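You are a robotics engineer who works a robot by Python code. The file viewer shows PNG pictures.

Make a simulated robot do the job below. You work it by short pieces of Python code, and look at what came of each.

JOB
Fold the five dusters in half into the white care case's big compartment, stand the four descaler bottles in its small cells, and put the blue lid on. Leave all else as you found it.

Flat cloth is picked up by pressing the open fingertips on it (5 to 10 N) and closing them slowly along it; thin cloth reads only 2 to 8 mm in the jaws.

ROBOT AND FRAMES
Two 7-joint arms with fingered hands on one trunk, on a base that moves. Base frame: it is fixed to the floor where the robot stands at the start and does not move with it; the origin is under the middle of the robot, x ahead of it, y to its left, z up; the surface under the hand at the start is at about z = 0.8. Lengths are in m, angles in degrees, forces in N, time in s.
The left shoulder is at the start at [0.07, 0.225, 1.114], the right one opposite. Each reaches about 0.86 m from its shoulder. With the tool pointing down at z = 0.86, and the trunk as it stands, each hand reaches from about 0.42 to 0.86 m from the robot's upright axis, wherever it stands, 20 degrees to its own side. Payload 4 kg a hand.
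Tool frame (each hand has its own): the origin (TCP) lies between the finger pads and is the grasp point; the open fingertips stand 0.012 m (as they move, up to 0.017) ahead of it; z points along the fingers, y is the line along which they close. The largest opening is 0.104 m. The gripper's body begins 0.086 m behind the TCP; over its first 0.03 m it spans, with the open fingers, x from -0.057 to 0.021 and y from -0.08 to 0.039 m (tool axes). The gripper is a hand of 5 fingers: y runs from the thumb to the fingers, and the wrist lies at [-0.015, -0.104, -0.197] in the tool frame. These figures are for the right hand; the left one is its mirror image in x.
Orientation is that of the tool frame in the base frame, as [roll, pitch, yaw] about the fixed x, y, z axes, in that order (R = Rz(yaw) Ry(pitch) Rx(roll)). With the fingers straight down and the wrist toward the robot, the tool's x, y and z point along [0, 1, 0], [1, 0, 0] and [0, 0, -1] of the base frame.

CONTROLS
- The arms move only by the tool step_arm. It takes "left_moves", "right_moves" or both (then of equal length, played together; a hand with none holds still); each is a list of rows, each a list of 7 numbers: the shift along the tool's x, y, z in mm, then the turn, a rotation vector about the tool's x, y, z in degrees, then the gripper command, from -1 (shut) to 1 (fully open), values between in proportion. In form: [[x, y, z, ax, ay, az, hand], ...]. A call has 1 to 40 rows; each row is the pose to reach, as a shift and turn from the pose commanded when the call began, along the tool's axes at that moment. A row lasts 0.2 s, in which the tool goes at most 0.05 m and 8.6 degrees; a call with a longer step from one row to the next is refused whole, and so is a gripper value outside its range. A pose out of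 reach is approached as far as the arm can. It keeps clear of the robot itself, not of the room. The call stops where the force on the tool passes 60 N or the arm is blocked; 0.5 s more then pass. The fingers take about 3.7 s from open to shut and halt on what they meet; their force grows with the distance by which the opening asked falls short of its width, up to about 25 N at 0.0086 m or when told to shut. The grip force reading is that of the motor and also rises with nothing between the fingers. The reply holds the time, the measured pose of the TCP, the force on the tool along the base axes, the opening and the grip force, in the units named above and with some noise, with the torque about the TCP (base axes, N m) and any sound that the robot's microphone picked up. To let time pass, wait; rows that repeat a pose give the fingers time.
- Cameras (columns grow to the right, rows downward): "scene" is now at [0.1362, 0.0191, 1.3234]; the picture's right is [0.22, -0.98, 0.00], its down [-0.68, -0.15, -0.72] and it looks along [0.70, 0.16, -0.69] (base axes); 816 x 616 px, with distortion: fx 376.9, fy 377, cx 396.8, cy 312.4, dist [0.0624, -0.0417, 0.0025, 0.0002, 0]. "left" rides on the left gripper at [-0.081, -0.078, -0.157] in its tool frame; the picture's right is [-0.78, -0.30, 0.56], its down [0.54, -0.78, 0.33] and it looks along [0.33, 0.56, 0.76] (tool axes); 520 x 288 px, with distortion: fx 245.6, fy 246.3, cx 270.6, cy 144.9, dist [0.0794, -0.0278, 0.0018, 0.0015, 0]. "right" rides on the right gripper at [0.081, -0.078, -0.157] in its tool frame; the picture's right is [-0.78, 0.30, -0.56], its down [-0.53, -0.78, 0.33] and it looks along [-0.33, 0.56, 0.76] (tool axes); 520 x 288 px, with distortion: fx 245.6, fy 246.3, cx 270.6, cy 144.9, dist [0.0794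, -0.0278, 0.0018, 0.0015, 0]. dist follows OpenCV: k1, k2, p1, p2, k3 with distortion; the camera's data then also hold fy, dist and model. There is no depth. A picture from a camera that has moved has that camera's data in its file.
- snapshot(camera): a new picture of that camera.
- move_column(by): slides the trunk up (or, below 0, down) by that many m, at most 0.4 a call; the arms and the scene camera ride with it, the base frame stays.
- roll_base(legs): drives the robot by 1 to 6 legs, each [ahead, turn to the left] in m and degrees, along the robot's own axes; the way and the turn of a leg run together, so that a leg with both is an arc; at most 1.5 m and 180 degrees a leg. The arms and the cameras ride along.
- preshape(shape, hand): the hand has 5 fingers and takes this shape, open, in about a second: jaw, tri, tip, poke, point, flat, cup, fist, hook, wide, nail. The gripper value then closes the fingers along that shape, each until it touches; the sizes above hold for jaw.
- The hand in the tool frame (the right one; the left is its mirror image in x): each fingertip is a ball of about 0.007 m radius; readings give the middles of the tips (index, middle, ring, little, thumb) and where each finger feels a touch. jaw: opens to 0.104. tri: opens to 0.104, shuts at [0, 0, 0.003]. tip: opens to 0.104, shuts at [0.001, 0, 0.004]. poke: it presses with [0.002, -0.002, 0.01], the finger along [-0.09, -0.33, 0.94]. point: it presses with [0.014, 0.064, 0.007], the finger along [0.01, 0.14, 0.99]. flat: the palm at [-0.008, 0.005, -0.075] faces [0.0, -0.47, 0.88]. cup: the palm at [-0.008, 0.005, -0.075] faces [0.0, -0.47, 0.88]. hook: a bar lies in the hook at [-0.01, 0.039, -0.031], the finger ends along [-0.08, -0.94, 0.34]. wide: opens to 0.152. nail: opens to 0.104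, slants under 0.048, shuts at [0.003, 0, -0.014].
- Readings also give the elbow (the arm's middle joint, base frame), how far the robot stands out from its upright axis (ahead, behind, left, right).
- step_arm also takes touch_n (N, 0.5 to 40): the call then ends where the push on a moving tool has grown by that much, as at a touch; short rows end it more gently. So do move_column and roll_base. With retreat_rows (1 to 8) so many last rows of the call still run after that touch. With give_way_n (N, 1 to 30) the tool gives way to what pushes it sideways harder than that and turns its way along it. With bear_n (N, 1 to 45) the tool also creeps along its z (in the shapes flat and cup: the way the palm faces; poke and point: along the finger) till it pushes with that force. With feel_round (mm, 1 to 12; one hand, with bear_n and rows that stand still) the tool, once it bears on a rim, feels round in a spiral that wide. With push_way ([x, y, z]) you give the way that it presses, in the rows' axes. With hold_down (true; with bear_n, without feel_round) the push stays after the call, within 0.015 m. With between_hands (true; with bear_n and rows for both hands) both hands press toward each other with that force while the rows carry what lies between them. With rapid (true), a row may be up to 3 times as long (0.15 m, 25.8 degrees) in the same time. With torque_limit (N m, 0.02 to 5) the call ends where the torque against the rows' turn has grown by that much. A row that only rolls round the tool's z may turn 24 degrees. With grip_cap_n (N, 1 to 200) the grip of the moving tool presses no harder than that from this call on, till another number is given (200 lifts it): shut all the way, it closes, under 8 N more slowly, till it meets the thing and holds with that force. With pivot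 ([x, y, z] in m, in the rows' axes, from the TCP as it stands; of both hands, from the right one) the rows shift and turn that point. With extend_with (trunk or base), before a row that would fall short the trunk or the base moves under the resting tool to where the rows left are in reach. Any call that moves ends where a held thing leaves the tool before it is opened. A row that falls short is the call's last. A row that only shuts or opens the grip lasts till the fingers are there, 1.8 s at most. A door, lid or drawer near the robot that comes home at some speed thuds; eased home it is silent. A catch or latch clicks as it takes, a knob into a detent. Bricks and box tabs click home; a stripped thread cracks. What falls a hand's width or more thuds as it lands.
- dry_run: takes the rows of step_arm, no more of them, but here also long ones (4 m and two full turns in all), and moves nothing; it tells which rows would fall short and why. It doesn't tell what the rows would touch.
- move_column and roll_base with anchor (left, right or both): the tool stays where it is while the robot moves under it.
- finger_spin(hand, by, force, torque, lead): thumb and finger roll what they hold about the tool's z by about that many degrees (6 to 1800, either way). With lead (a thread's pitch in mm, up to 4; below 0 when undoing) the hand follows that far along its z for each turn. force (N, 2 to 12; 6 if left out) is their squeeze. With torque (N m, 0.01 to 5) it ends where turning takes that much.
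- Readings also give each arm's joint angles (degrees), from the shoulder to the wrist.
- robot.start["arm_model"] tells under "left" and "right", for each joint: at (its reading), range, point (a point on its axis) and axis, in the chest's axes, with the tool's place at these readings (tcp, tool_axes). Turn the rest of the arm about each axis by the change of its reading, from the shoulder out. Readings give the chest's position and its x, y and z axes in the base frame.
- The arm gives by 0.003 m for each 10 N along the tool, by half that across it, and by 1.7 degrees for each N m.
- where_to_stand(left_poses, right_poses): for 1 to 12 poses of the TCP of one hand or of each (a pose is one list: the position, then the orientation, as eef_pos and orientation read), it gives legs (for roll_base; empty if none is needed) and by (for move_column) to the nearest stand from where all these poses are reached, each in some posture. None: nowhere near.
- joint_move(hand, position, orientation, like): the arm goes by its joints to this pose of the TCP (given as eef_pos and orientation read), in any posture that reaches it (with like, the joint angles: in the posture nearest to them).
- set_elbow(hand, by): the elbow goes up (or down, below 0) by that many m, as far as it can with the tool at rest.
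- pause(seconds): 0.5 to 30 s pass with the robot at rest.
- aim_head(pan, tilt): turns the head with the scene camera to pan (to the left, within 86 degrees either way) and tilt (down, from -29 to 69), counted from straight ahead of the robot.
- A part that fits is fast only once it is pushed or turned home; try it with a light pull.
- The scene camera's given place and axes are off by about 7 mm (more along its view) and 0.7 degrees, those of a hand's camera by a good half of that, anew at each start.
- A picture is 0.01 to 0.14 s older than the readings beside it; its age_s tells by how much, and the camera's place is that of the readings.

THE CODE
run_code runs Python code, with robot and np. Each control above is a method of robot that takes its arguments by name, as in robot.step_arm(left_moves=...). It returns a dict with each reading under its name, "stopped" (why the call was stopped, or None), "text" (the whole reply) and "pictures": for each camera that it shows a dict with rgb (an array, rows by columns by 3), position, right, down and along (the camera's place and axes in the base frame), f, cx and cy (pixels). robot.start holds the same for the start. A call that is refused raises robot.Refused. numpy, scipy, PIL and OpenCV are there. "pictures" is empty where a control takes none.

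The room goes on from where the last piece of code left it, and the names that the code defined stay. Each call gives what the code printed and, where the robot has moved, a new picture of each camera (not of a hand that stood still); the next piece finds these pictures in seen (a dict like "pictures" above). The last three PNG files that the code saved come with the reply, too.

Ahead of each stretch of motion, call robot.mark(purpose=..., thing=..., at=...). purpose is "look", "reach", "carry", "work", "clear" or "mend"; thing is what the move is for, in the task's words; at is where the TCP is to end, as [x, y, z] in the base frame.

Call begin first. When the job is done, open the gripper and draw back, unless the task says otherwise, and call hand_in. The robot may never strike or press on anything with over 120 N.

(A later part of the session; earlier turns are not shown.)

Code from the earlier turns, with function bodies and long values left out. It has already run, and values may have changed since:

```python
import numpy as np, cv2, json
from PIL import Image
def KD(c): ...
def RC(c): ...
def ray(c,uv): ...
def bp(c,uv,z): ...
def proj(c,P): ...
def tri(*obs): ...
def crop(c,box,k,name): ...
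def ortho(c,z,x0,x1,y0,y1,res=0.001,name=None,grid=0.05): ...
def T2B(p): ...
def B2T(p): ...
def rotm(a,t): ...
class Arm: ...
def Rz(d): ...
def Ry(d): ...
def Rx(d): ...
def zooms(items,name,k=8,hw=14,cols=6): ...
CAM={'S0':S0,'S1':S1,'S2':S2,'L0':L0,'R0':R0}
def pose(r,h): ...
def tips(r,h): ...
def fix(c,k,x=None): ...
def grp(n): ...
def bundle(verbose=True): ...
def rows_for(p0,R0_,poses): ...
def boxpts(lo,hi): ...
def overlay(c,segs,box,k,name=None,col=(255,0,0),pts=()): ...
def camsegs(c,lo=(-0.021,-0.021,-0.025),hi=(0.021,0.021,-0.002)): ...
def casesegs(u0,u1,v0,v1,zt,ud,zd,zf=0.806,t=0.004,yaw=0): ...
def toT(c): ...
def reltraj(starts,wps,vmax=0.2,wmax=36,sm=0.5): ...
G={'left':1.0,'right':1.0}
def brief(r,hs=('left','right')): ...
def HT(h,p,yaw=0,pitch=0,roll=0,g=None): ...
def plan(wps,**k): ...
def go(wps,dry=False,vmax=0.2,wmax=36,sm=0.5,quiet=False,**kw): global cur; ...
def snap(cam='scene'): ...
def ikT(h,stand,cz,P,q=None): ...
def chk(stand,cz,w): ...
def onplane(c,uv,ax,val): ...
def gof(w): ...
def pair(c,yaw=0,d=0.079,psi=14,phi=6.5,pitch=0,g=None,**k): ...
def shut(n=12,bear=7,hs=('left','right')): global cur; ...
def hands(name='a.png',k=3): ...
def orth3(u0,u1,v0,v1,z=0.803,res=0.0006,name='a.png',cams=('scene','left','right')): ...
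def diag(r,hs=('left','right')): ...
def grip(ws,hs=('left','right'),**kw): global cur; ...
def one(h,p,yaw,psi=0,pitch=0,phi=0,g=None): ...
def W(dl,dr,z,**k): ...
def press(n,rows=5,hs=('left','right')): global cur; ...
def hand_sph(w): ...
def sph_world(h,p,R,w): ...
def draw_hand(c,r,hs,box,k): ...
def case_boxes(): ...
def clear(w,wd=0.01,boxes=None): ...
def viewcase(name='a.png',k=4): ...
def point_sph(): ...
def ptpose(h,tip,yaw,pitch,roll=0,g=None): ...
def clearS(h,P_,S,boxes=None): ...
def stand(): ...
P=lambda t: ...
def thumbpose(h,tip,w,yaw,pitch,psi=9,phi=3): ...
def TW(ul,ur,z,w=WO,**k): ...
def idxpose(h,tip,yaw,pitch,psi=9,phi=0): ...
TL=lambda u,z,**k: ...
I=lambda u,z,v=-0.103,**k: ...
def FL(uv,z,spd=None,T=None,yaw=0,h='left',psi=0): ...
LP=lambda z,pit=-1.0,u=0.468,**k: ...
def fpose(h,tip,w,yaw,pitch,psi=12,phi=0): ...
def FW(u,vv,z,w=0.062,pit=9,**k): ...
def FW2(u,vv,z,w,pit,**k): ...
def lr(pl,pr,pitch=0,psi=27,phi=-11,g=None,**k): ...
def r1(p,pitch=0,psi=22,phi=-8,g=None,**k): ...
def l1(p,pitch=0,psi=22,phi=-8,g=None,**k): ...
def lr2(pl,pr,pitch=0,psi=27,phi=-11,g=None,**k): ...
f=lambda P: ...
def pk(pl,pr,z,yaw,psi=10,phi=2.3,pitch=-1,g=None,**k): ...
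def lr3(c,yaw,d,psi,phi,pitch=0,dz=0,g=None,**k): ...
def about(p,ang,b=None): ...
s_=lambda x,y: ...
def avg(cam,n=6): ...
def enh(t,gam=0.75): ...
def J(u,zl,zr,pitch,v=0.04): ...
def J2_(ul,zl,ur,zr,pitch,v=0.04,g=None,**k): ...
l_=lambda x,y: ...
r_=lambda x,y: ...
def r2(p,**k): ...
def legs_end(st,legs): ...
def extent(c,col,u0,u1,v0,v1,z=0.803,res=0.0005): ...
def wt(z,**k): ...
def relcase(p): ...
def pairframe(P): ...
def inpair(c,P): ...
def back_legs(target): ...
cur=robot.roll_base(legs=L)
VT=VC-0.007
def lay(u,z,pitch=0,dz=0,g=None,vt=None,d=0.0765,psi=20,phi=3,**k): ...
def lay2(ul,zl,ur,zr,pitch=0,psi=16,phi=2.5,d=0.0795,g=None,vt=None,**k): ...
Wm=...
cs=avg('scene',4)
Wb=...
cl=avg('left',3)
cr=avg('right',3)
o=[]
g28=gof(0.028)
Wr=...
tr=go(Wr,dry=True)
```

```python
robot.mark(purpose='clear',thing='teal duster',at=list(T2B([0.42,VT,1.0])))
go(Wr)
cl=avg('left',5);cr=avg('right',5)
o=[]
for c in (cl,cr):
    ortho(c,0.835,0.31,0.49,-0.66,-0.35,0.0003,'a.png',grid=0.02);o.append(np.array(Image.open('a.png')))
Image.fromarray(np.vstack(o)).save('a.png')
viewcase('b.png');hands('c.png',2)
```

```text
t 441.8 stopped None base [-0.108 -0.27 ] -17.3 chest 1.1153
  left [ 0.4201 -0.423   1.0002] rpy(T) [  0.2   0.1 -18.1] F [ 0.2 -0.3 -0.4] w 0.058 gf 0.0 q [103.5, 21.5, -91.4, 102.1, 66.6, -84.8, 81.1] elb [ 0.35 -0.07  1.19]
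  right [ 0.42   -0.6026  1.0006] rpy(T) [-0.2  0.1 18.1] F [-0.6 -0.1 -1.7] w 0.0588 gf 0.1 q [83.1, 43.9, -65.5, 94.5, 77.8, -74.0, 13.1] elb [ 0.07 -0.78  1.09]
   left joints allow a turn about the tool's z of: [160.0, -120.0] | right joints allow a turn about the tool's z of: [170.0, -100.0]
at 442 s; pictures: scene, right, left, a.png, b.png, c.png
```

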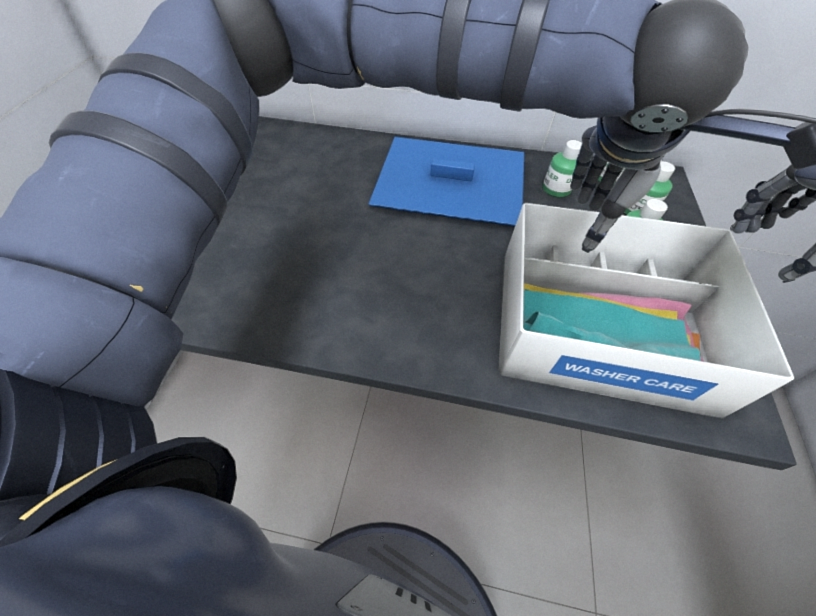

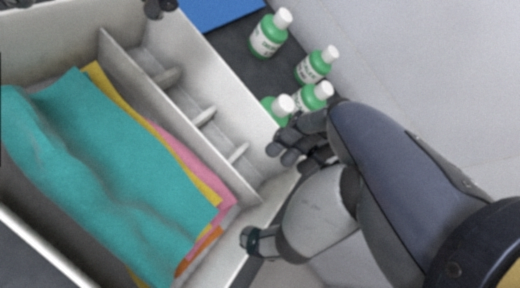

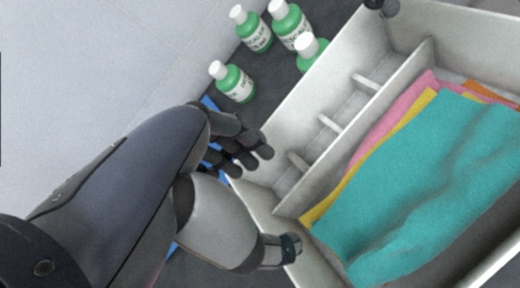

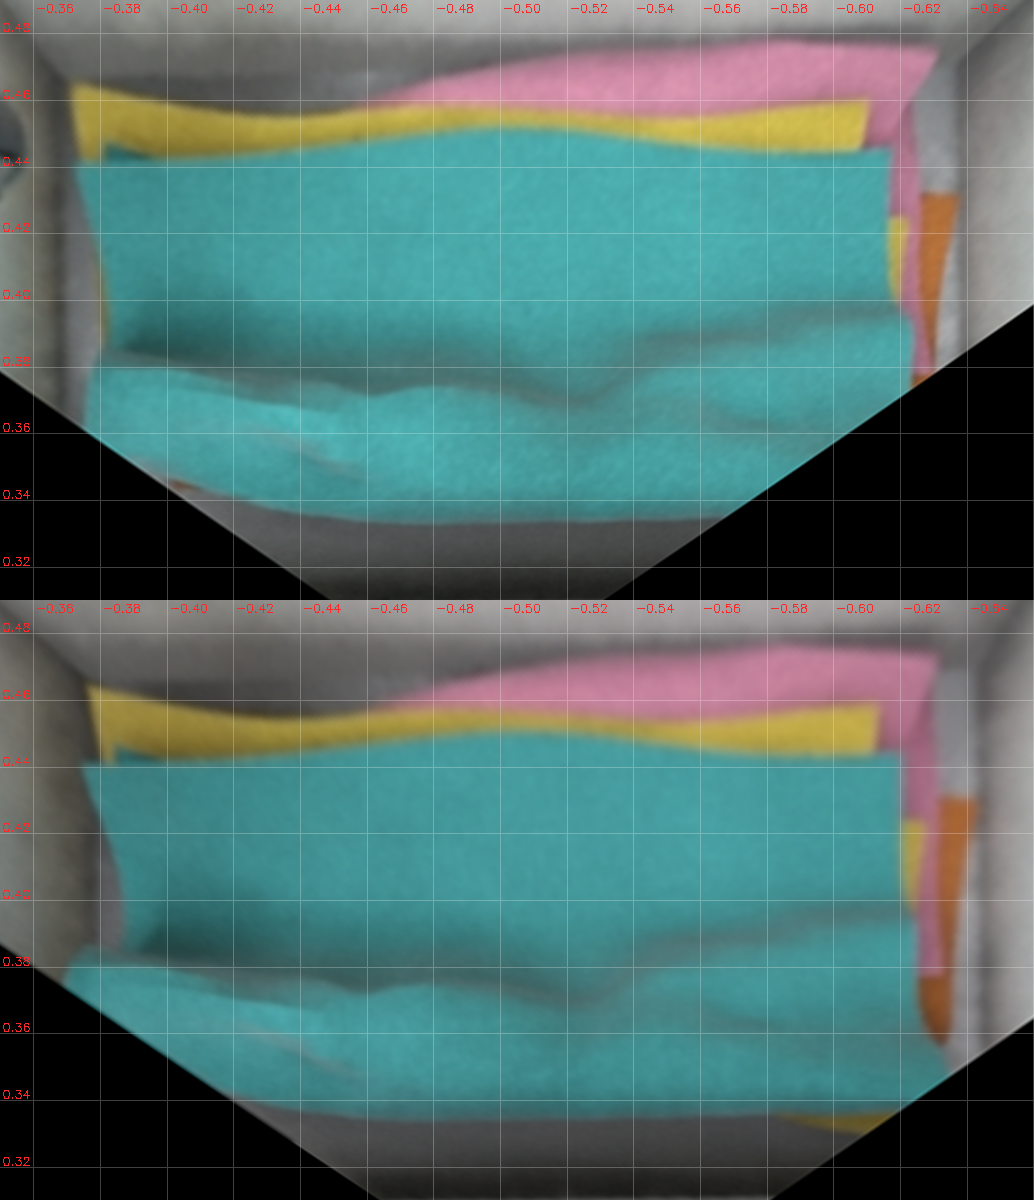

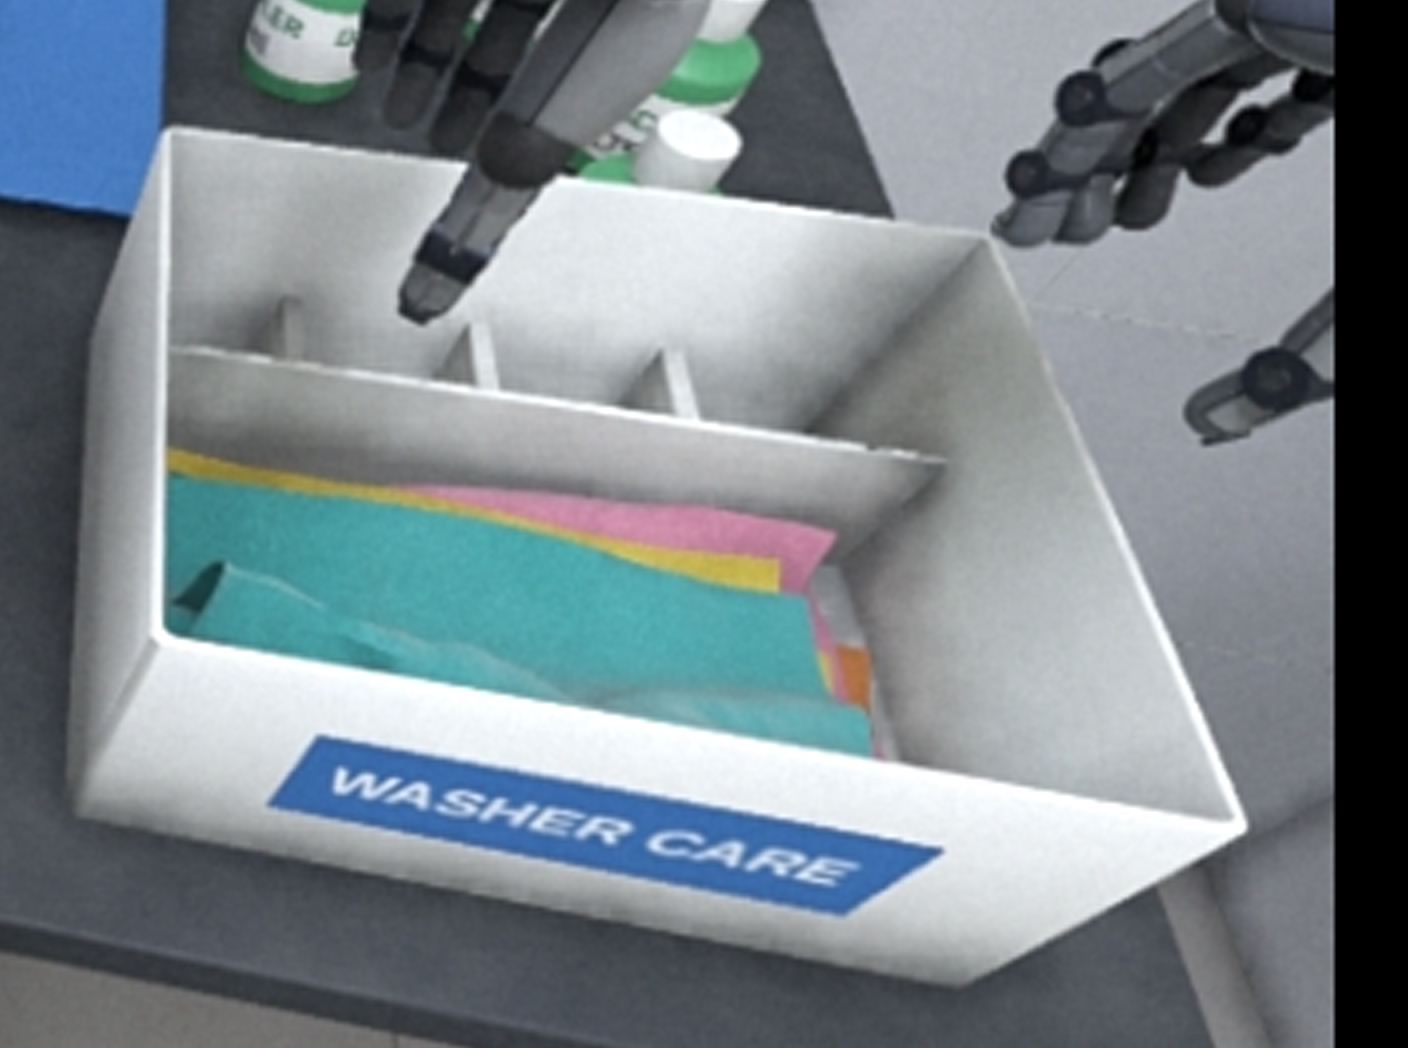

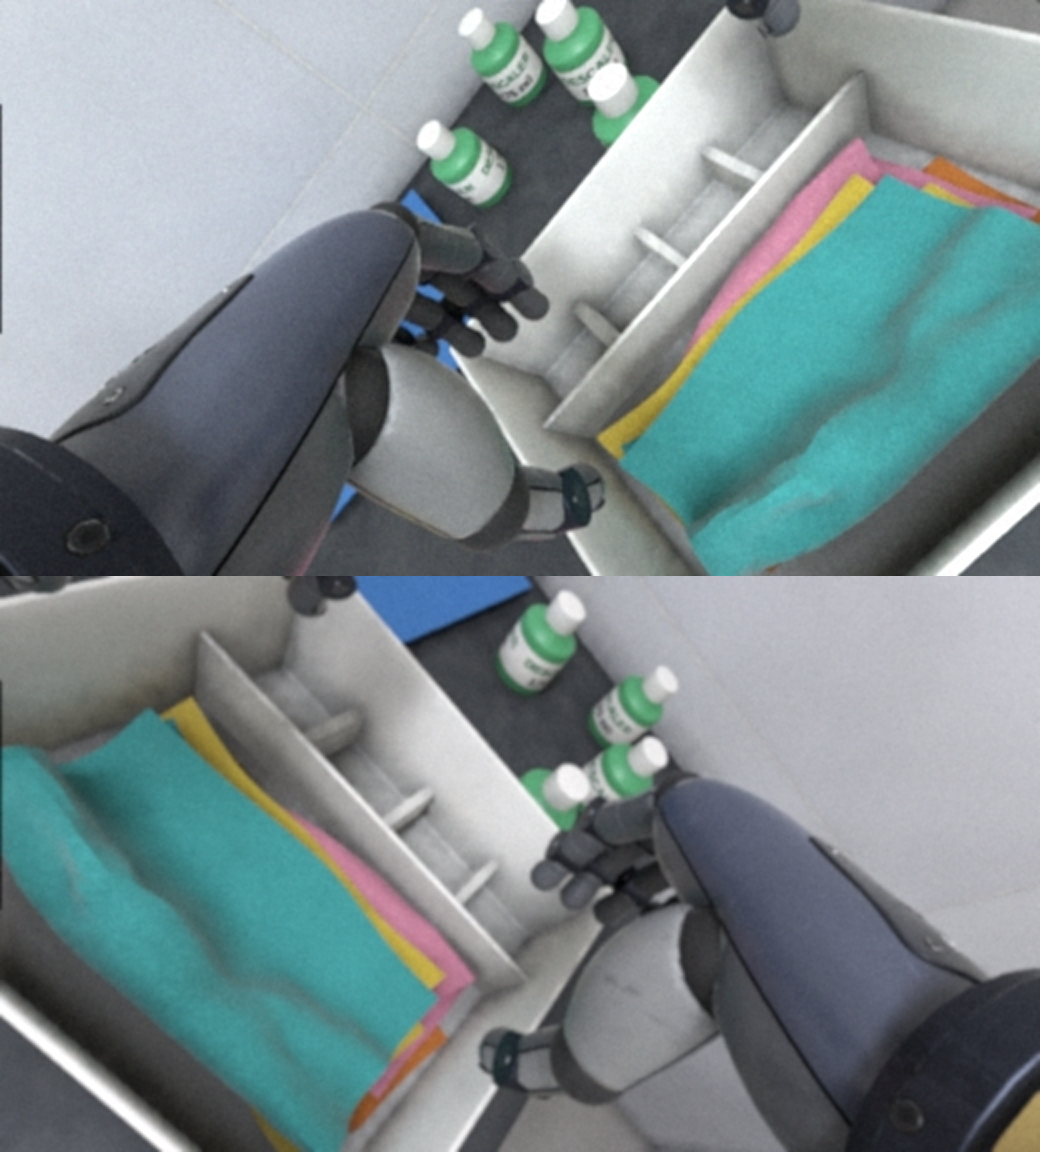

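```python
CAM['Lt2']=cl;CAM['Rt2']=cr
ortho(CAM['St'],0.803,0.5,0.9,0.2,0.6,0.0006,'a.png')
m,us,vs=extent(CAM['St'],'purple',0.5,0.9,0.2,0.6);s=''
for v in (0.50,0.47,0.395,0.32,0.29):
    uu=us[m[:,np.argmin(abs(vs-v))]]
    if len(uu): s+=' v%.3f: %.3f-%.3f mid %.4f |'%(v,uu.min(),uu.max(),(uu.min()+uu.max())/2)
print(s);s=''
for u in (0.6,0.65,0.70,0.75,0.8):
    vv=vs[m[np.argmin(abs(us-u))]]
    if len(vv): s+=' u%.3f: %.3f..%.3f mid %.4f |'%(u,vv.min(),vv.max(),(vv.min()+vv.max())/2)
print(s)
w=lr3((0.69,0.395,0.811),0,0.079,14,4,pitch=-1);wh=lr3((0.66,0.36,1.05),10,0.079,20,3,pitch=-1)
for legs in ([[0,83],[0.42,0],[0,-40]],[[0,100],[0.45,-30]],[[0,104],[0.43,-35],[0,-25]],[[0,83],[0.33,0],[0.09,-50]],[[0,88],[0.33,0],[0.1,-50]],[[0,88],[0.37,0],[0.1,-50]]):
    s=legs_end(stand(),legs);print(legs);chk(s,1.116,w);chk(s,1.116,wh)
```

```text
v0.500: 0.571-0.810 mid 0.6905 | v0.470: 0.574-0.810 mid 0.6920 | v0.395: 0.569-0.818 mid 0.6933 | v0.320: 0.568-0.811 mid 0.6895 | v0.290: 0.564-0.808 mid 0.6860 |
 u0.600: 0.278..0.519 mid 0.3985 | u0.650: 0.274..0.520 mid 0.3972 | u0.700: 0.270..0.517 mid 0.3937 | u0.750: 0.272..0.514 mid 0.3935 | u0.800: 0.274..0.516 mid 0.3950 |
[[0, 83], [0.42, 0], [0, -40]]
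(np.float64(0.064), np.float64(0.113), 25.7) 1.116  l e0.000 a0.0 q[ 67  12 -59  48  68 -56 -13] elb[0.28 0.53 1.  ] r e0.000 a0.0 q[ 60  22 -65  84  28 -80  67] elb[ 0.52 -0.04  0.97]
(np.float64(0.064), np.float64(0.113), 25.7) 1.116  l e0.000 a0.0 q[ 92  21 -68  70  78 -74  13] elb[0.27 0.57 1.13] r e0.000 a0.0 q[100  34 -82  92  70 -79  56] elb[ 0.55 -0.09  1.17]
[[0, 100], [0.45, -30]]
(np.float64(0.06), np.float64(0.142), 52.7) 1.116  l e0.084 a8.4 q[ 79 -19 -96  25 104 -40 -23] elb[0.21 0.5  1.06] r e0.000 a0.0 q[ 34  67 -43 113  33 -79  80] elb[ 0.57 -0.05  1.01]
(np.float64(0.06), np.float64(0.142), 52.7) 1.116  l e0.034 a3.9 q[104 -19 -89  35 107 -58  -6] elb[0.2  0.49 1.19] r e0.000 a0.0 q[ 84  80 -58 117  70 -91  56] elb[ 0.58 -0.08  1.12]
[[0, 104], [0.43, -35], [0, -25]]
(np.float64(0.042), np.float64(0.126), 26.7) 1.116  l e0.000 a0.0 q[ 71   4 -61  35  72 -54 -19] elb[0.28 0.51 1.02] r e0.000 a0.0 q[ 59  25 -62  83  28 -78  64] elb[ 0.5  -0.03  0.97]
(np.float64(0.042), np.float64(0.126), 26.7) 1.116  l e0.000 a0.0 q[ 92  14 -68  62  77 -73  10] elb[0.26 0.56 1.14] r e0.000 a0.0 q[ 98  37 -80  91  69 -79  52] elb[ 0.53 -0.09  1.16]
[[0, 83], [0.33, 0], [0.09, -50]]
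(np.float64(0.094), np.float64(0.088), 15.7) 1.116  l e0.000 a0.0 q[ 58  36 -53  71  67 -59  -5] elb[0.28 0.56 0.98] r e0.000 a0.0 q[ 66   5 -74  74  30 -76  69] elb[ 0.52 -0.04  0.99]
(np.float64(0.094), np.float64(0.088), 15.7) 1.116  l e0.000 a0.0 q[ 91  44 -68  88  80 -76  19] elb[0.28 0.6  1.13] r e0.000 a0.0 q[101  16 -83  83  70 -77  56] elb[ 0.55 -0.09  1.18]
[[0, 88], [0.33, 0], [0.1, -50]]
(np.float64(0.068), np.float64(0.111), 20.7) 1.116  l e0.000 a0.0 q[ 64  22 -56  58  66 -58  -8] elb[0.28 0.55 0.99] r e0.000 a0.0 q[ 62  15 -68  79  28 -78  66] elb[ 0.51 -0.03  0.97]
(np.float64(0.068), np.float64(0.111), 20.7) 1.116  l e0.000 a0.0 q[ 91  30 -69  77  78 -75  17] elb[0.28 0.59 1.13] r e0.000 a0.0 q[100  26 -81  87  69 -78  54] elb[ 0.54 -0.09  1.17]
[[0, 88], [0.37, 0], [0.1, -50]]
(np.float64(0.082), np.float64(0.149), 20.7) 1.116  l e0.000 a0.0 q[ 62  23 -59  67  62 -59   1] elb[0.29 0.59 0.98] r e0.000 a0.0 q[ 60  22 -68  89  29 -80  68] elb[ 0.52 -0.04  0.97]
(np.float64(0.082), np.float64(0.149), 20.7) 1.116  l e0.000 a0.0 q[ 93  30 -71  84  77 -74  24] elb[0.29 0.63 1.14] r e0.000 a0.0 q[101  33 -82  96  71 -78  56] elb[ 0.55 -0.09  1.17]
at 442 s; pictures: a.png
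```

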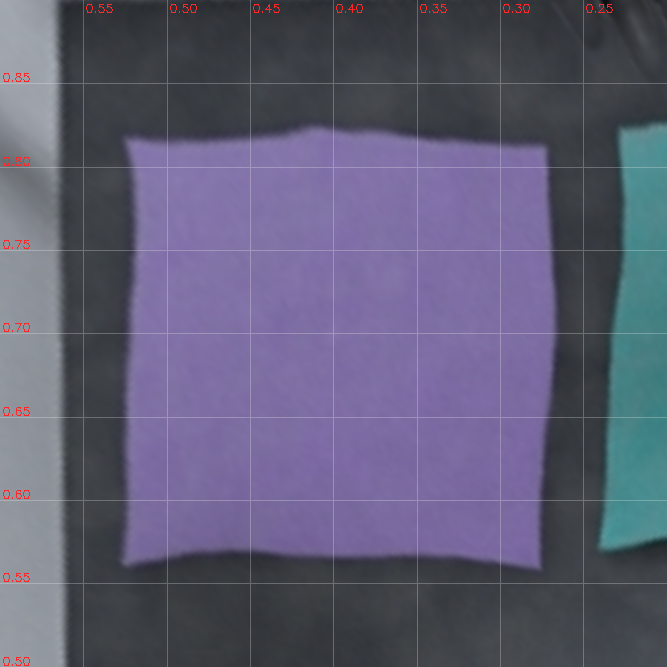

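```python
def sweep(legs,n=12):
    s0=stand();pts=[B2T(pose(cur,h)[0]) for h in('left','right')]+[B2T(cur['left_elbow'])]
    rel=[(np.array(p)-[s0[0],s0[1],0])@Rz(s0[2]) for p in pts];s=s0;mx=np.full(3,-9.)
    for a,t in legs:
        for f in np.linspace(0,1,n):
            q=legs_end(s,[[a*f,t*f]]);mx=np.maximum(mx,[(Rz(q[2])@r)[1]+q[1] for r in rel])
        s=legs_end(s,[[a,t]])
    return s,np.round(mx,3)
for legs in ([[0,96],[0.20,0],[0.22,-54]],[[0,94],[0.22,0],[0.2,-52]]):
    s,mx=sweep(legs);print(s,mx);chk(s,1.116,lr3((0.695,0.395,0.811),-1,0.079,13,5,pitch=-1))
print(clear(lr3((0.695,0.395,0.811),-1,0.079,13,5,pitch=-1),0.1)['hands'])
```

```text
(np.float64(0.062), np.float64(0.092), 24.7) [0.482 0.486 0.557]
(np.float64(0.062), np.float64(0.092), 24.7) 1.116  l e0.000 a0.0 q[ 69  12 -56  41  71 -57 -20] elb[0.29 0.5  1.01] r e0.000 a0.0 q[ 62  17 -65  78  27 -79  68] elb[ 0.51 -0.03  0.97]
(np.float64(0.065), np.float64(0.094), 24.7) [0.49  0.494 0.559]
(np.float64(0.065), np.float64(0.094), 24.7) 1.116  l e0.000 a0.0 q[ 68  13 -56  43  71 -57 -18] elb[0.29 0.51 1.01] r e0.000 a0.0 q[ 61  17 -66  79  27 -79  69] elb[ 0.52 -0.04  0.97]
17
at 442 s; pictures: none, as the robot has not moved
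```

```python
robot.mark(purpose='reach',thing='purple duster',at=list(T2B([0.695,0.395,0.822])))
cur=robot.roll_base(legs=[[0,97],[0.21,0],[0.22,-55]]);brief(cur)
for k,cam in (('Sp','scene'),('Lp','left'),('Rp','right')): CAM[k]=avg(cam,5)
o=[]
for k in('Sp','Lp','Rp'):
    ortho(CAM[k],0.803,0.53,0.87,0.23,0.57,0.0006,'a.png');o.append(np.array(Image.open('a.png')))
Image.fromarray(np.hstack(o)).save('a.png')
for k in('Sp','Lp','Rp'):
    m,us,vs=extent(CAM[k],'purple',0.53,0.87,0.23,0.57);s=''
    for v in (0.50,0.474,0.395,0.316,0.29):
        uu=us[m[:,np.argmin(abs(vs-v))]]
        if len(uu): s+=' v%.3f: %.3f-%.3f mid %.4f |'%(v,uu.min(),uu.max(),(uu.min()+uu.max())/2)
    print(k,s);s=''
    for u in (0.6,0.65,0.70,0.75,0.8):
        vv=vs[m[np.argmin(abs(us-u))]]
        if len(vv): s+=' u%.3f: %.3f..%.3f mid %.4f |'%(u,vv.min(),vv.max(),(vv.min()+vv.max())/2)
    print(k,s)
```

```text
t 450.4 stopped None base [0.054 0.116] 26.1 chest 1.1153
  left [0.5423 0.3688 1.0003] rpy(T) [ 0.2  0.1 25.4] F [-0.   0.2 -1.2] w 0.058 gf 0.0 q [103.5, 21.5, -91.2, 102.2, 66.5, -84.9, 81.2] elb [0.25 0.58 1.19]
  right [0.6663 0.2388 1.0003] rpy(T) [-0.2  0.1 61.6] F [ 0.1 -0.7 -0.2] w 0.0588 gf 0.1 q [83.0, 43.9, -65.3, 94.5, 77.7, -74.2, 13.1] elb [ 0.53 -0.14  1.09]
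Sp  v0.500: 0.569-0.809 mid 0.6890 | v0.474: 0.572-0.775 mid 0.6733 | v0.395: 0.568-0.818 mid 0.6927 | v0.316: 0.566-0.808 mid 0.6873 | v0.290: 0.562-0.805 mid 0.6840 |
Sp  u0.600: 0.276..0.518 mid 0.3972 | u0.650: 0.272..0.518 mid 0.3950 | u0.700: 0.267..0.517 mid 0.3922 | u0.750: 0.271..0.512 mid 0.3917 | u0.800: 0.273..0.514 mid 0.3937 |
Lp  v0.500: 0.568-0.812 mid 0.6903 | v0.474: 0.571-0.814 mid 0.6920 | v0.395: 0.568-0.821 mid 0.6943 | v0.316: 0.566-0.813 mid 0.6895 | v0.290: 0.562-0.811 mid 0.6867 |
Lp  u0.600: 0.277..0.522 mid 0.3997 | u0.650: 0.272..0.507 mid 0.3897 | u0.700: 0.268..0.519 mid 0.3937 | u0.750: 0.271..0.516 mid 0.3937 | u0.800: 0.274..0.518 mid 0.3962 |
Rp  v0.500: 0.568-0.812 mid 0.6900 | v0.474: 0.571-0.811 mid 0.6910 | v0.395: 0.569-0.819 mid 0.6937 | v0.316: 0.567-0.811 mid 0.6892 | v0.290: 0.563-0.810 mid 0.6865 |
Rp  u0.600: 0.275..0.516 mid 0.3960 | u0.650: 0.271..0.515 mid 0.3932 | u0.700: 0.266..0.513 mid 0.3897 | u0.750: 0.268..0.510 mid 0.3895 | u0.800: 0.271..0.514 mid 0.3925 |
at 450 s; pictures: scene, right, left, a.png
```

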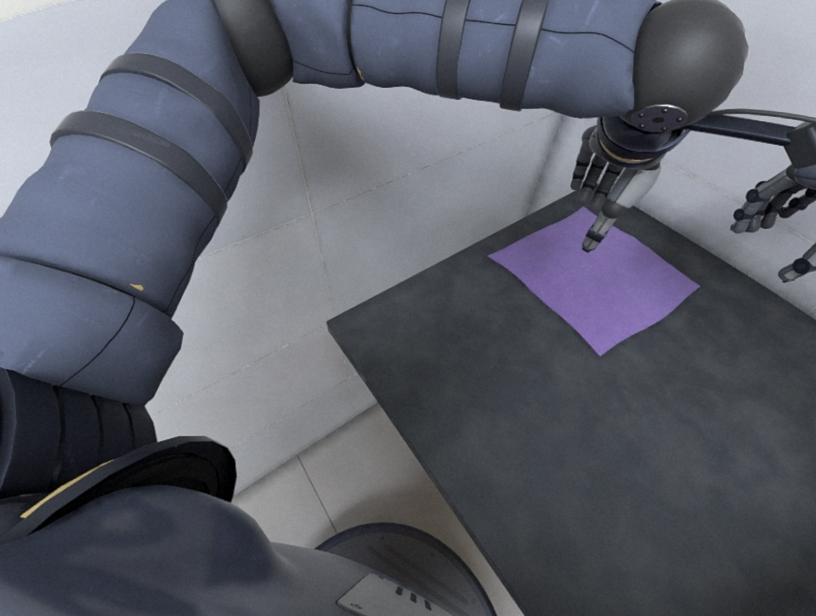

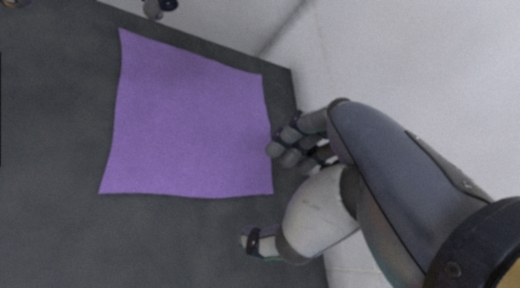

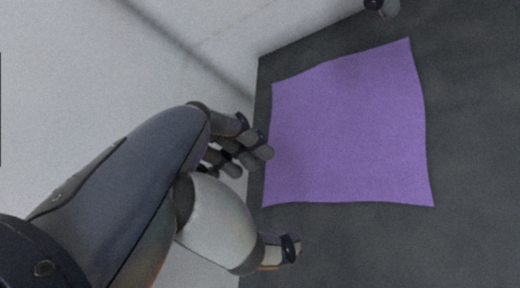

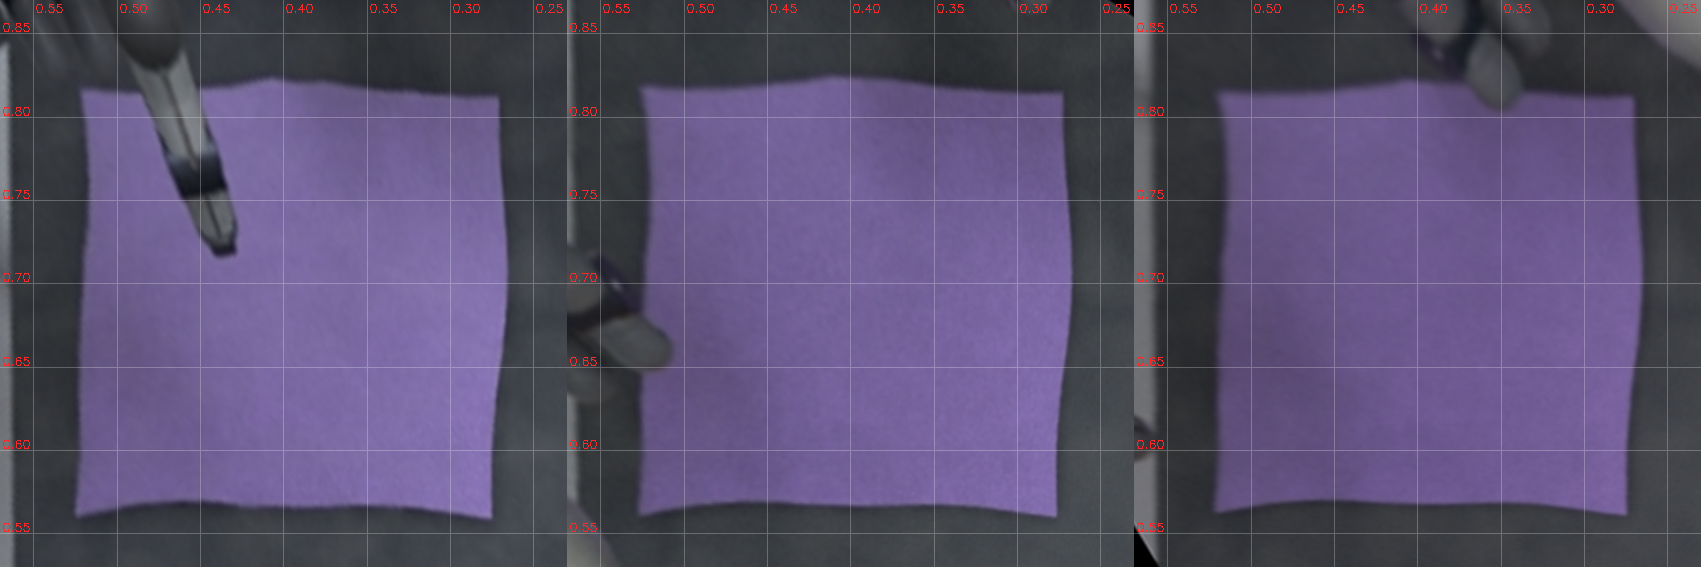

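```python
def wp_(z,**k): return lr3((0.697,0.394,z),-1,0.079,13,5,pitch=-1,g=1,**k)
s=stand();wmid=lr3((0.655,0.352,0.955),20,0.086,16,3,pitch=-0.5,g=gof(0.085))
tr=go([wmid,wp_(0.87),wp_(0.822,v=0.1)],dry=True)
hc=[clear({h:tr[h][i][:2] for h in tr},0.1)['hands'] for i in range(len(tr['left']))];print(hc)
for w in (wmid,wp_(0.87),wp_(0.811)): chk(s,1.116,w)
assert min(hc)>=12
go([wmid,wp_(0.87),wp_(0.822,v=0.1)])
robot.mark(purpose='work',thing='purple duster',at=list(T2B([0.697,0.394,0.811])))
go([wp_(0.811,T=.3),wp_(0.811,T=1.2)],sm=.2,bear_n=7.5,quiet=True);diag(cur)
grip([0.098,0.092,0.086,0.08,0.074],grip_cap_n=200)
hands('a.png',2)
cl=avg('left',4);cr=avg('right',4);cs=avg('scene',4)
o=[]
for c in(cs,cl,cr):
    ortho(c,0.803,0.55,0.85,0.24,0.55,0.0006,'c.png');o.append(np.array(Image.open('c.png')))
Image.fromarray(np.hstack(o)).save('c.png')
Image.fromarray(enh(overlay(cs,[],(490,190,710,350),6))).save('b.png')
```

```text
12 rows; every row is in reach
left fingertips at the last pose, as now bent (base frame): [[0.532, 0.681, 0.82], [0.529, 0.698, 0.818], [0.528, 0.715, 0.82], [0.528, 0.731, 0.832], [0.457, 0.679, 0.819]]
right fingertips at the last pose, as now bent (base frame): [[0.574, 0.559, 0.819], [0.583, 0.544, 0.818], [0.591, 0.531, 0.821], [0.603, 0.518, 0.831], [0.513, 0.514, 0.819]]
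[27, 25, 25, 26, 26, 23, 19, 18, 17, 17, 17, 17]
(np.float64(0.053987025897919434), np.float64(0.11645866663626792), 26.1) 1.116  l e0.000 a0.0 q[ 81  22 -70  81  60 -72  35] elb[0.25 0.58 1.07] r e0.000 a0.0 q[ 79  37 -68  94  58 -76  44] elb[ 0.54 -0.1   1.07]
(np.float64(0.053987025897919434), np.float64(0.11645866663626792), 26.1) 1.116  l e0.000 a0.0 q[ 75   8 -59  41  72 -60 -14] elb[0.29 0.52 1.04] r e0.000 a0.0 q[ 70  25 -70  85  37 -82  71] elb[ 0.53 -0.04  1.02]
(np.float64(0.053987025897919434), np.float64(0.11645866663626792), 26.1) 1.116  l e0.000 a0.0 q[ 71   6 -59  36  72 -55 -19] elb[0.29 0.5  1.02] r e0.000 a0.0 q[ 59  23 -63  82  27 -79  67] elb[ 0.51 -0.03  0.97]
t 453.2 stopped None base [0.054 0.116] 26.1 chest 1.1147
  left [0.6985 0.4729 0.822 ] rpy(T) [ -4.7  -1.1 -14.2] F [ 0.6 -1.2  0.4] w 0.0956 gf 0.1 q [77.7, 8.7, -80.5, 37.2, 91.6, -49.0, -17.0] elb [0.29 0.52 1.05]
  right [0.6951 0.3145 0.8219] rpy(T) [ 4.6 -0.8 12. ] F [-0.4 -0.2  0.3] w 0.1032 gf 0.1 q [69.5, 26.2, -76.5, 83.5, 36.8, -75.3, 74.6] elb [ 0.53 -0.04  1.01]
   left joints allow a turn about the tool's z of: [10.0, -80.0] | right joints allow a turn about the tool's z of: [90.0, -120.0]
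   left z 0.8105 w 0.092 gf 0.0 Ftool [-2.  -2.2 -7.1] Mtool [-0.41  0.16  0.09] tip z [0.81   0.8072 0.8104 0.8282 0.8074] y [ 0.0585  0.0586  0.0606  0.0573 -0.0595] None
   right z 0.8114 w 0.1032 gf 0.1 Ftool [-0.3  0.5 -7.1] Mtool [-0.3   0.15 -0.1 ] tip z [0.8092 0.8082 0.809  0.8271 0.8083] y [ 0.0545  0.0589  0.0595  0.057  -0.0587] None
458.8 stopped in row 5 (right hand): the held thing left the tool; the commanded pose is now the measured one
   left z 0.8119 w 0.032 gf 2.4 Ftool [-0.6  1.8 -1.2] Mtool [-0.05 -0.22 -0.07] tip z [0.8092 0.8085 0.8106 0.8223 0.8099] y [ 0.0221  0.0272  0.0208  0.0217 -0.0169] None
   right z 0.8130 w 0.0796 gf 0.0 Ftool [-0.9 -0.5  0.4] Mtool [-0.36  0.08 -0.11] tip z [0.8104 0.8094 0.8111 0.8237 0.8114] y [ 0.0444  0.0452  0.0455  0.0463 -0.057 ] None
at 459 s; pictures: scene, right, left, a.png, c.png, b.png
```

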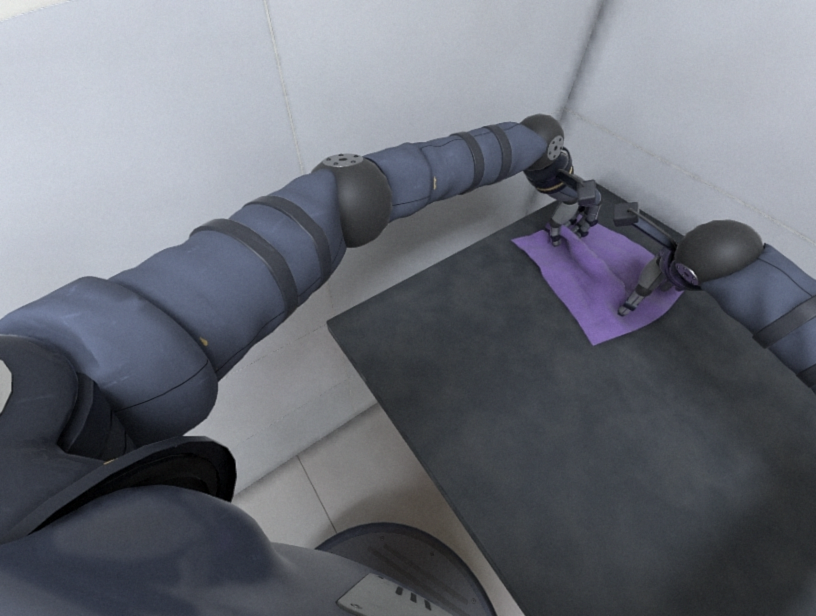

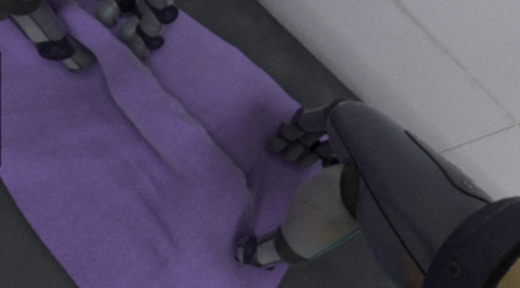

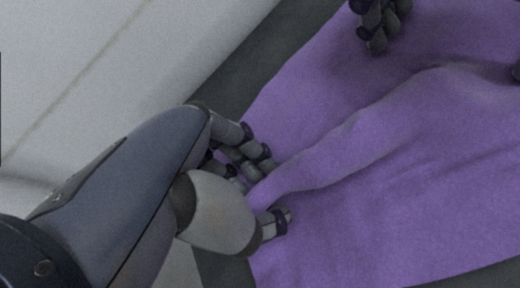

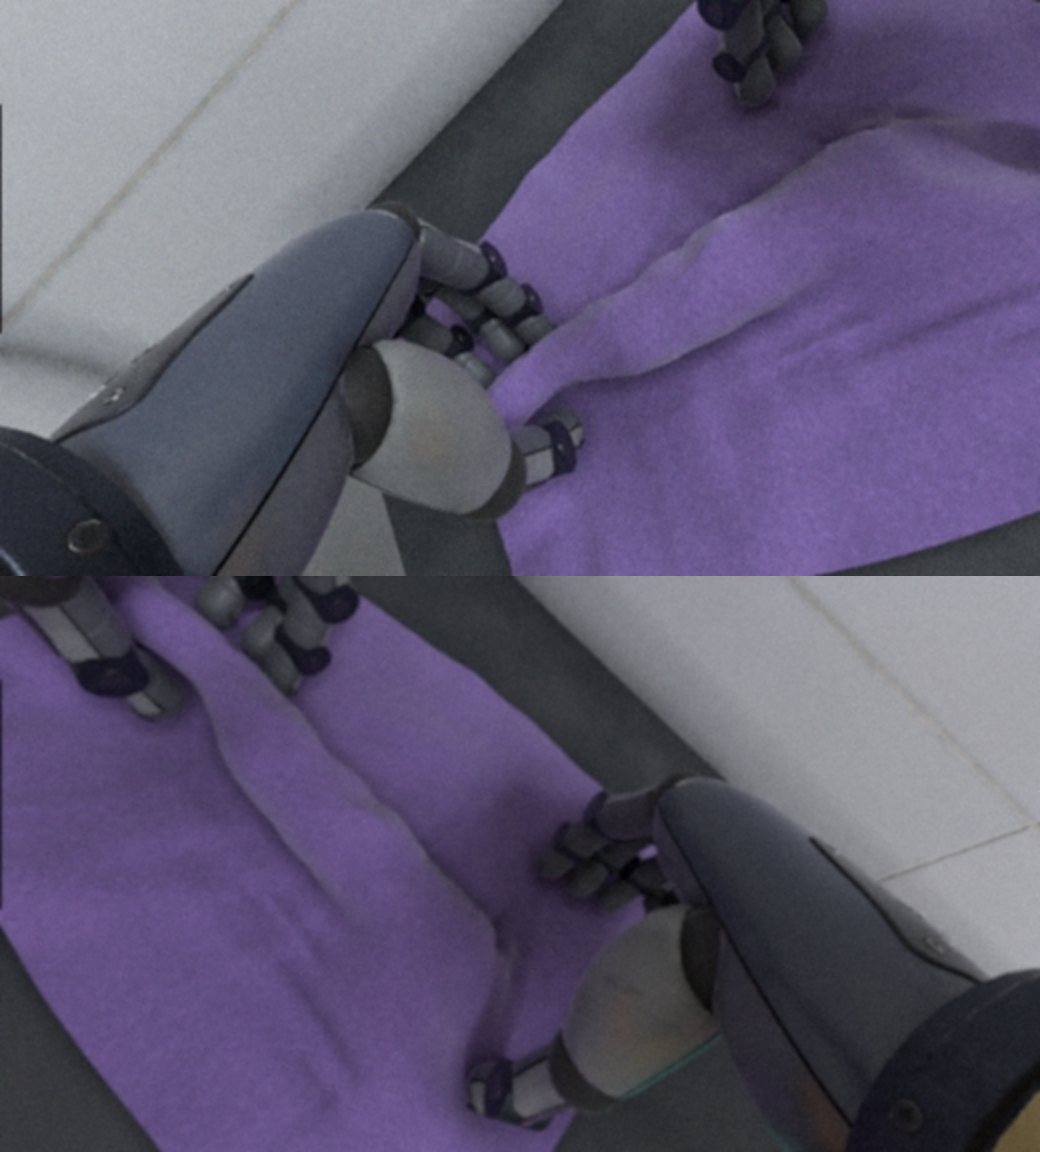

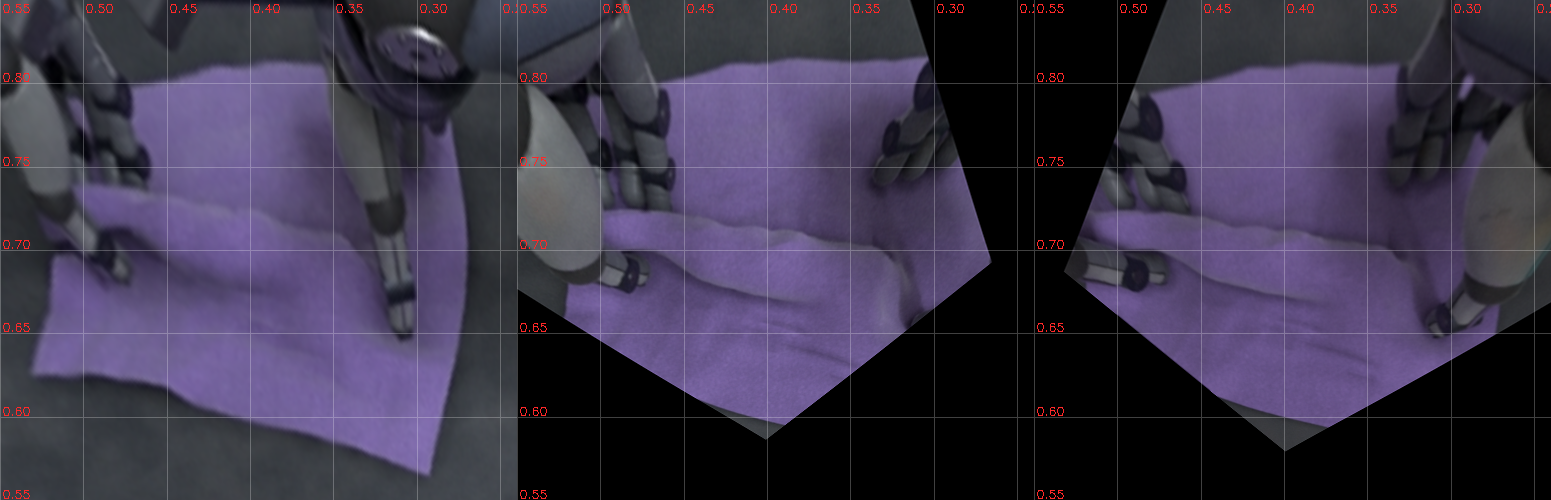

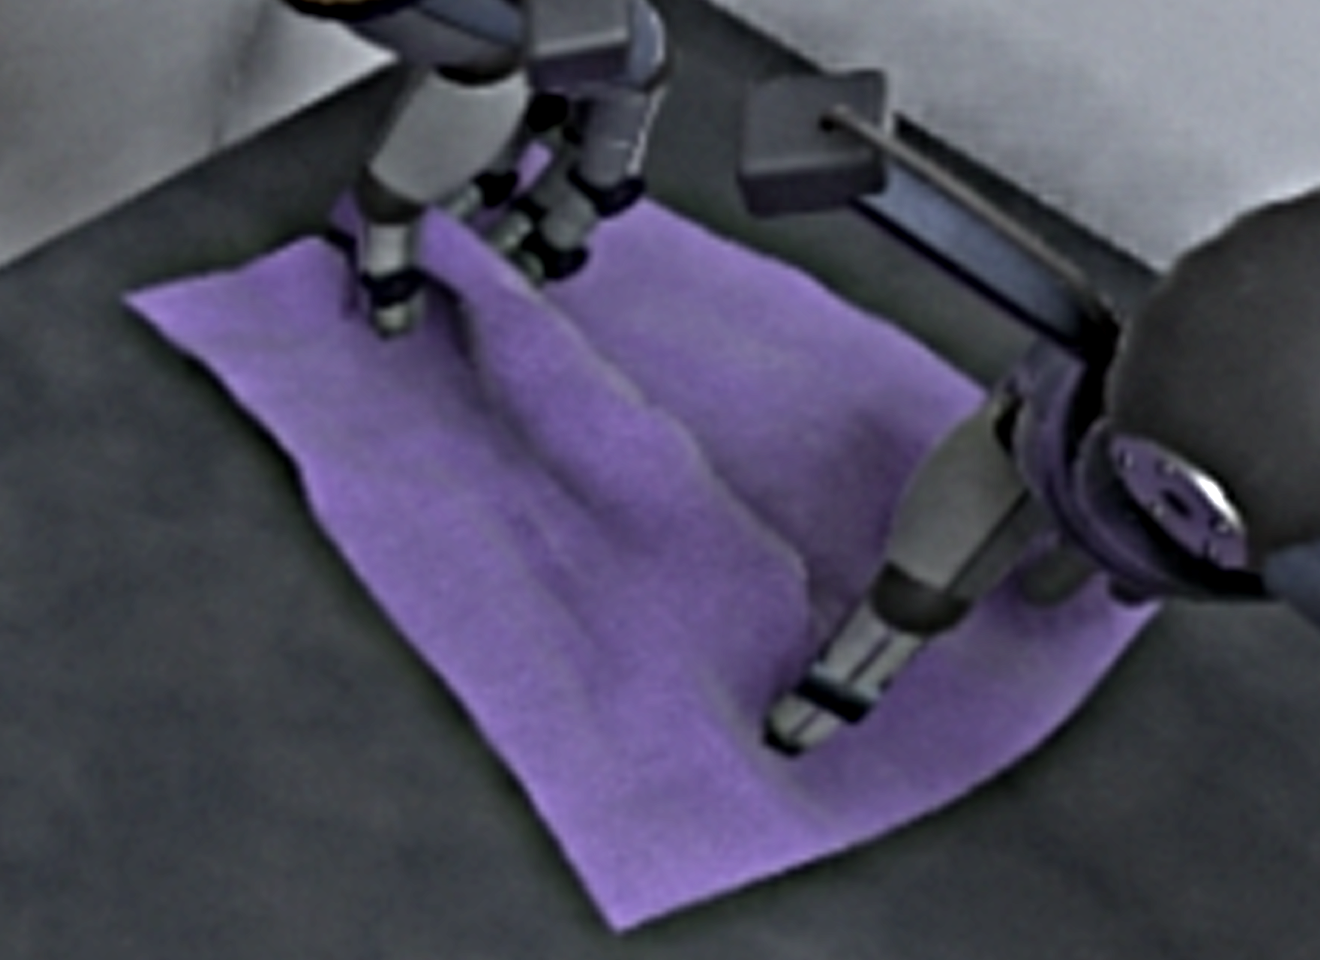

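```python
G['right']=gof(0.08)
grip([0.04,0.03,0.02,0.01,0,0],hs=('left',),grip_cap_n=12)
pl=B2T(pose(cur,'left')[0]);pr=B2T(pose(cur,'right')[0]);print(pl,pr)
w0=dict(left=one('left',(0.699,0.473,0.822),-1,psi=13,phi=5,pitch=-1,g=-1),right=one('right',(0.695,0.315,0.820),-1,psi=13,phi=5,pitch=-1,g=gof(0.08)),T=0.8)
w1=dict(left=one('left',(0.698,0.473,0.862),-1,psi=13,phi=5,pitch=-1,g=-1),right=one('right',(0.694,0.318,0.822),-1,psi=13,phi=5,pitch=-1,g=gof(0.08)),T=1.0)
print(clear(w0,0.05)['hands'],clear(w1,0.05)['hands'])
go([w0,w1],dry=True);
hands('a.png',2)
```

```text
463.0 None
   left z 0.8118 w 0.0112 gf 11.9 Ftool [-1.   3.5 -3.1] Mtool [-0.    0.2   0.11] tip z [0.8095 0.8086 0.8097 0.8211 0.8117] y [ 0.0102  0.0124  0.0084  0.0097 -0.0037] None
[0.7019 0.4712 0.8118] [0.6989 0.3165 0.813 ]
17 28
12 rows; every row is in reach
left fingertips at the last pose, as now bent (base frame): [[0.505, 0.679, 0.859], [0.506, 0.695, 0.857], [0.499, 0.711, 0.858], [0.5, 0.728, 0.87], [0.49, 0.68, 0.861]]
right fingertips at the last pose, as now bent (base frame): [[0.577, 0.565, 0.819], [0.587, 0.552, 0.817], [0.596, 0.537, 0.82], [0.605, 0.524, 0.833], [0.505, 0.513, 0.818]]
at 463 s; pictures: scene, left, a.png
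```

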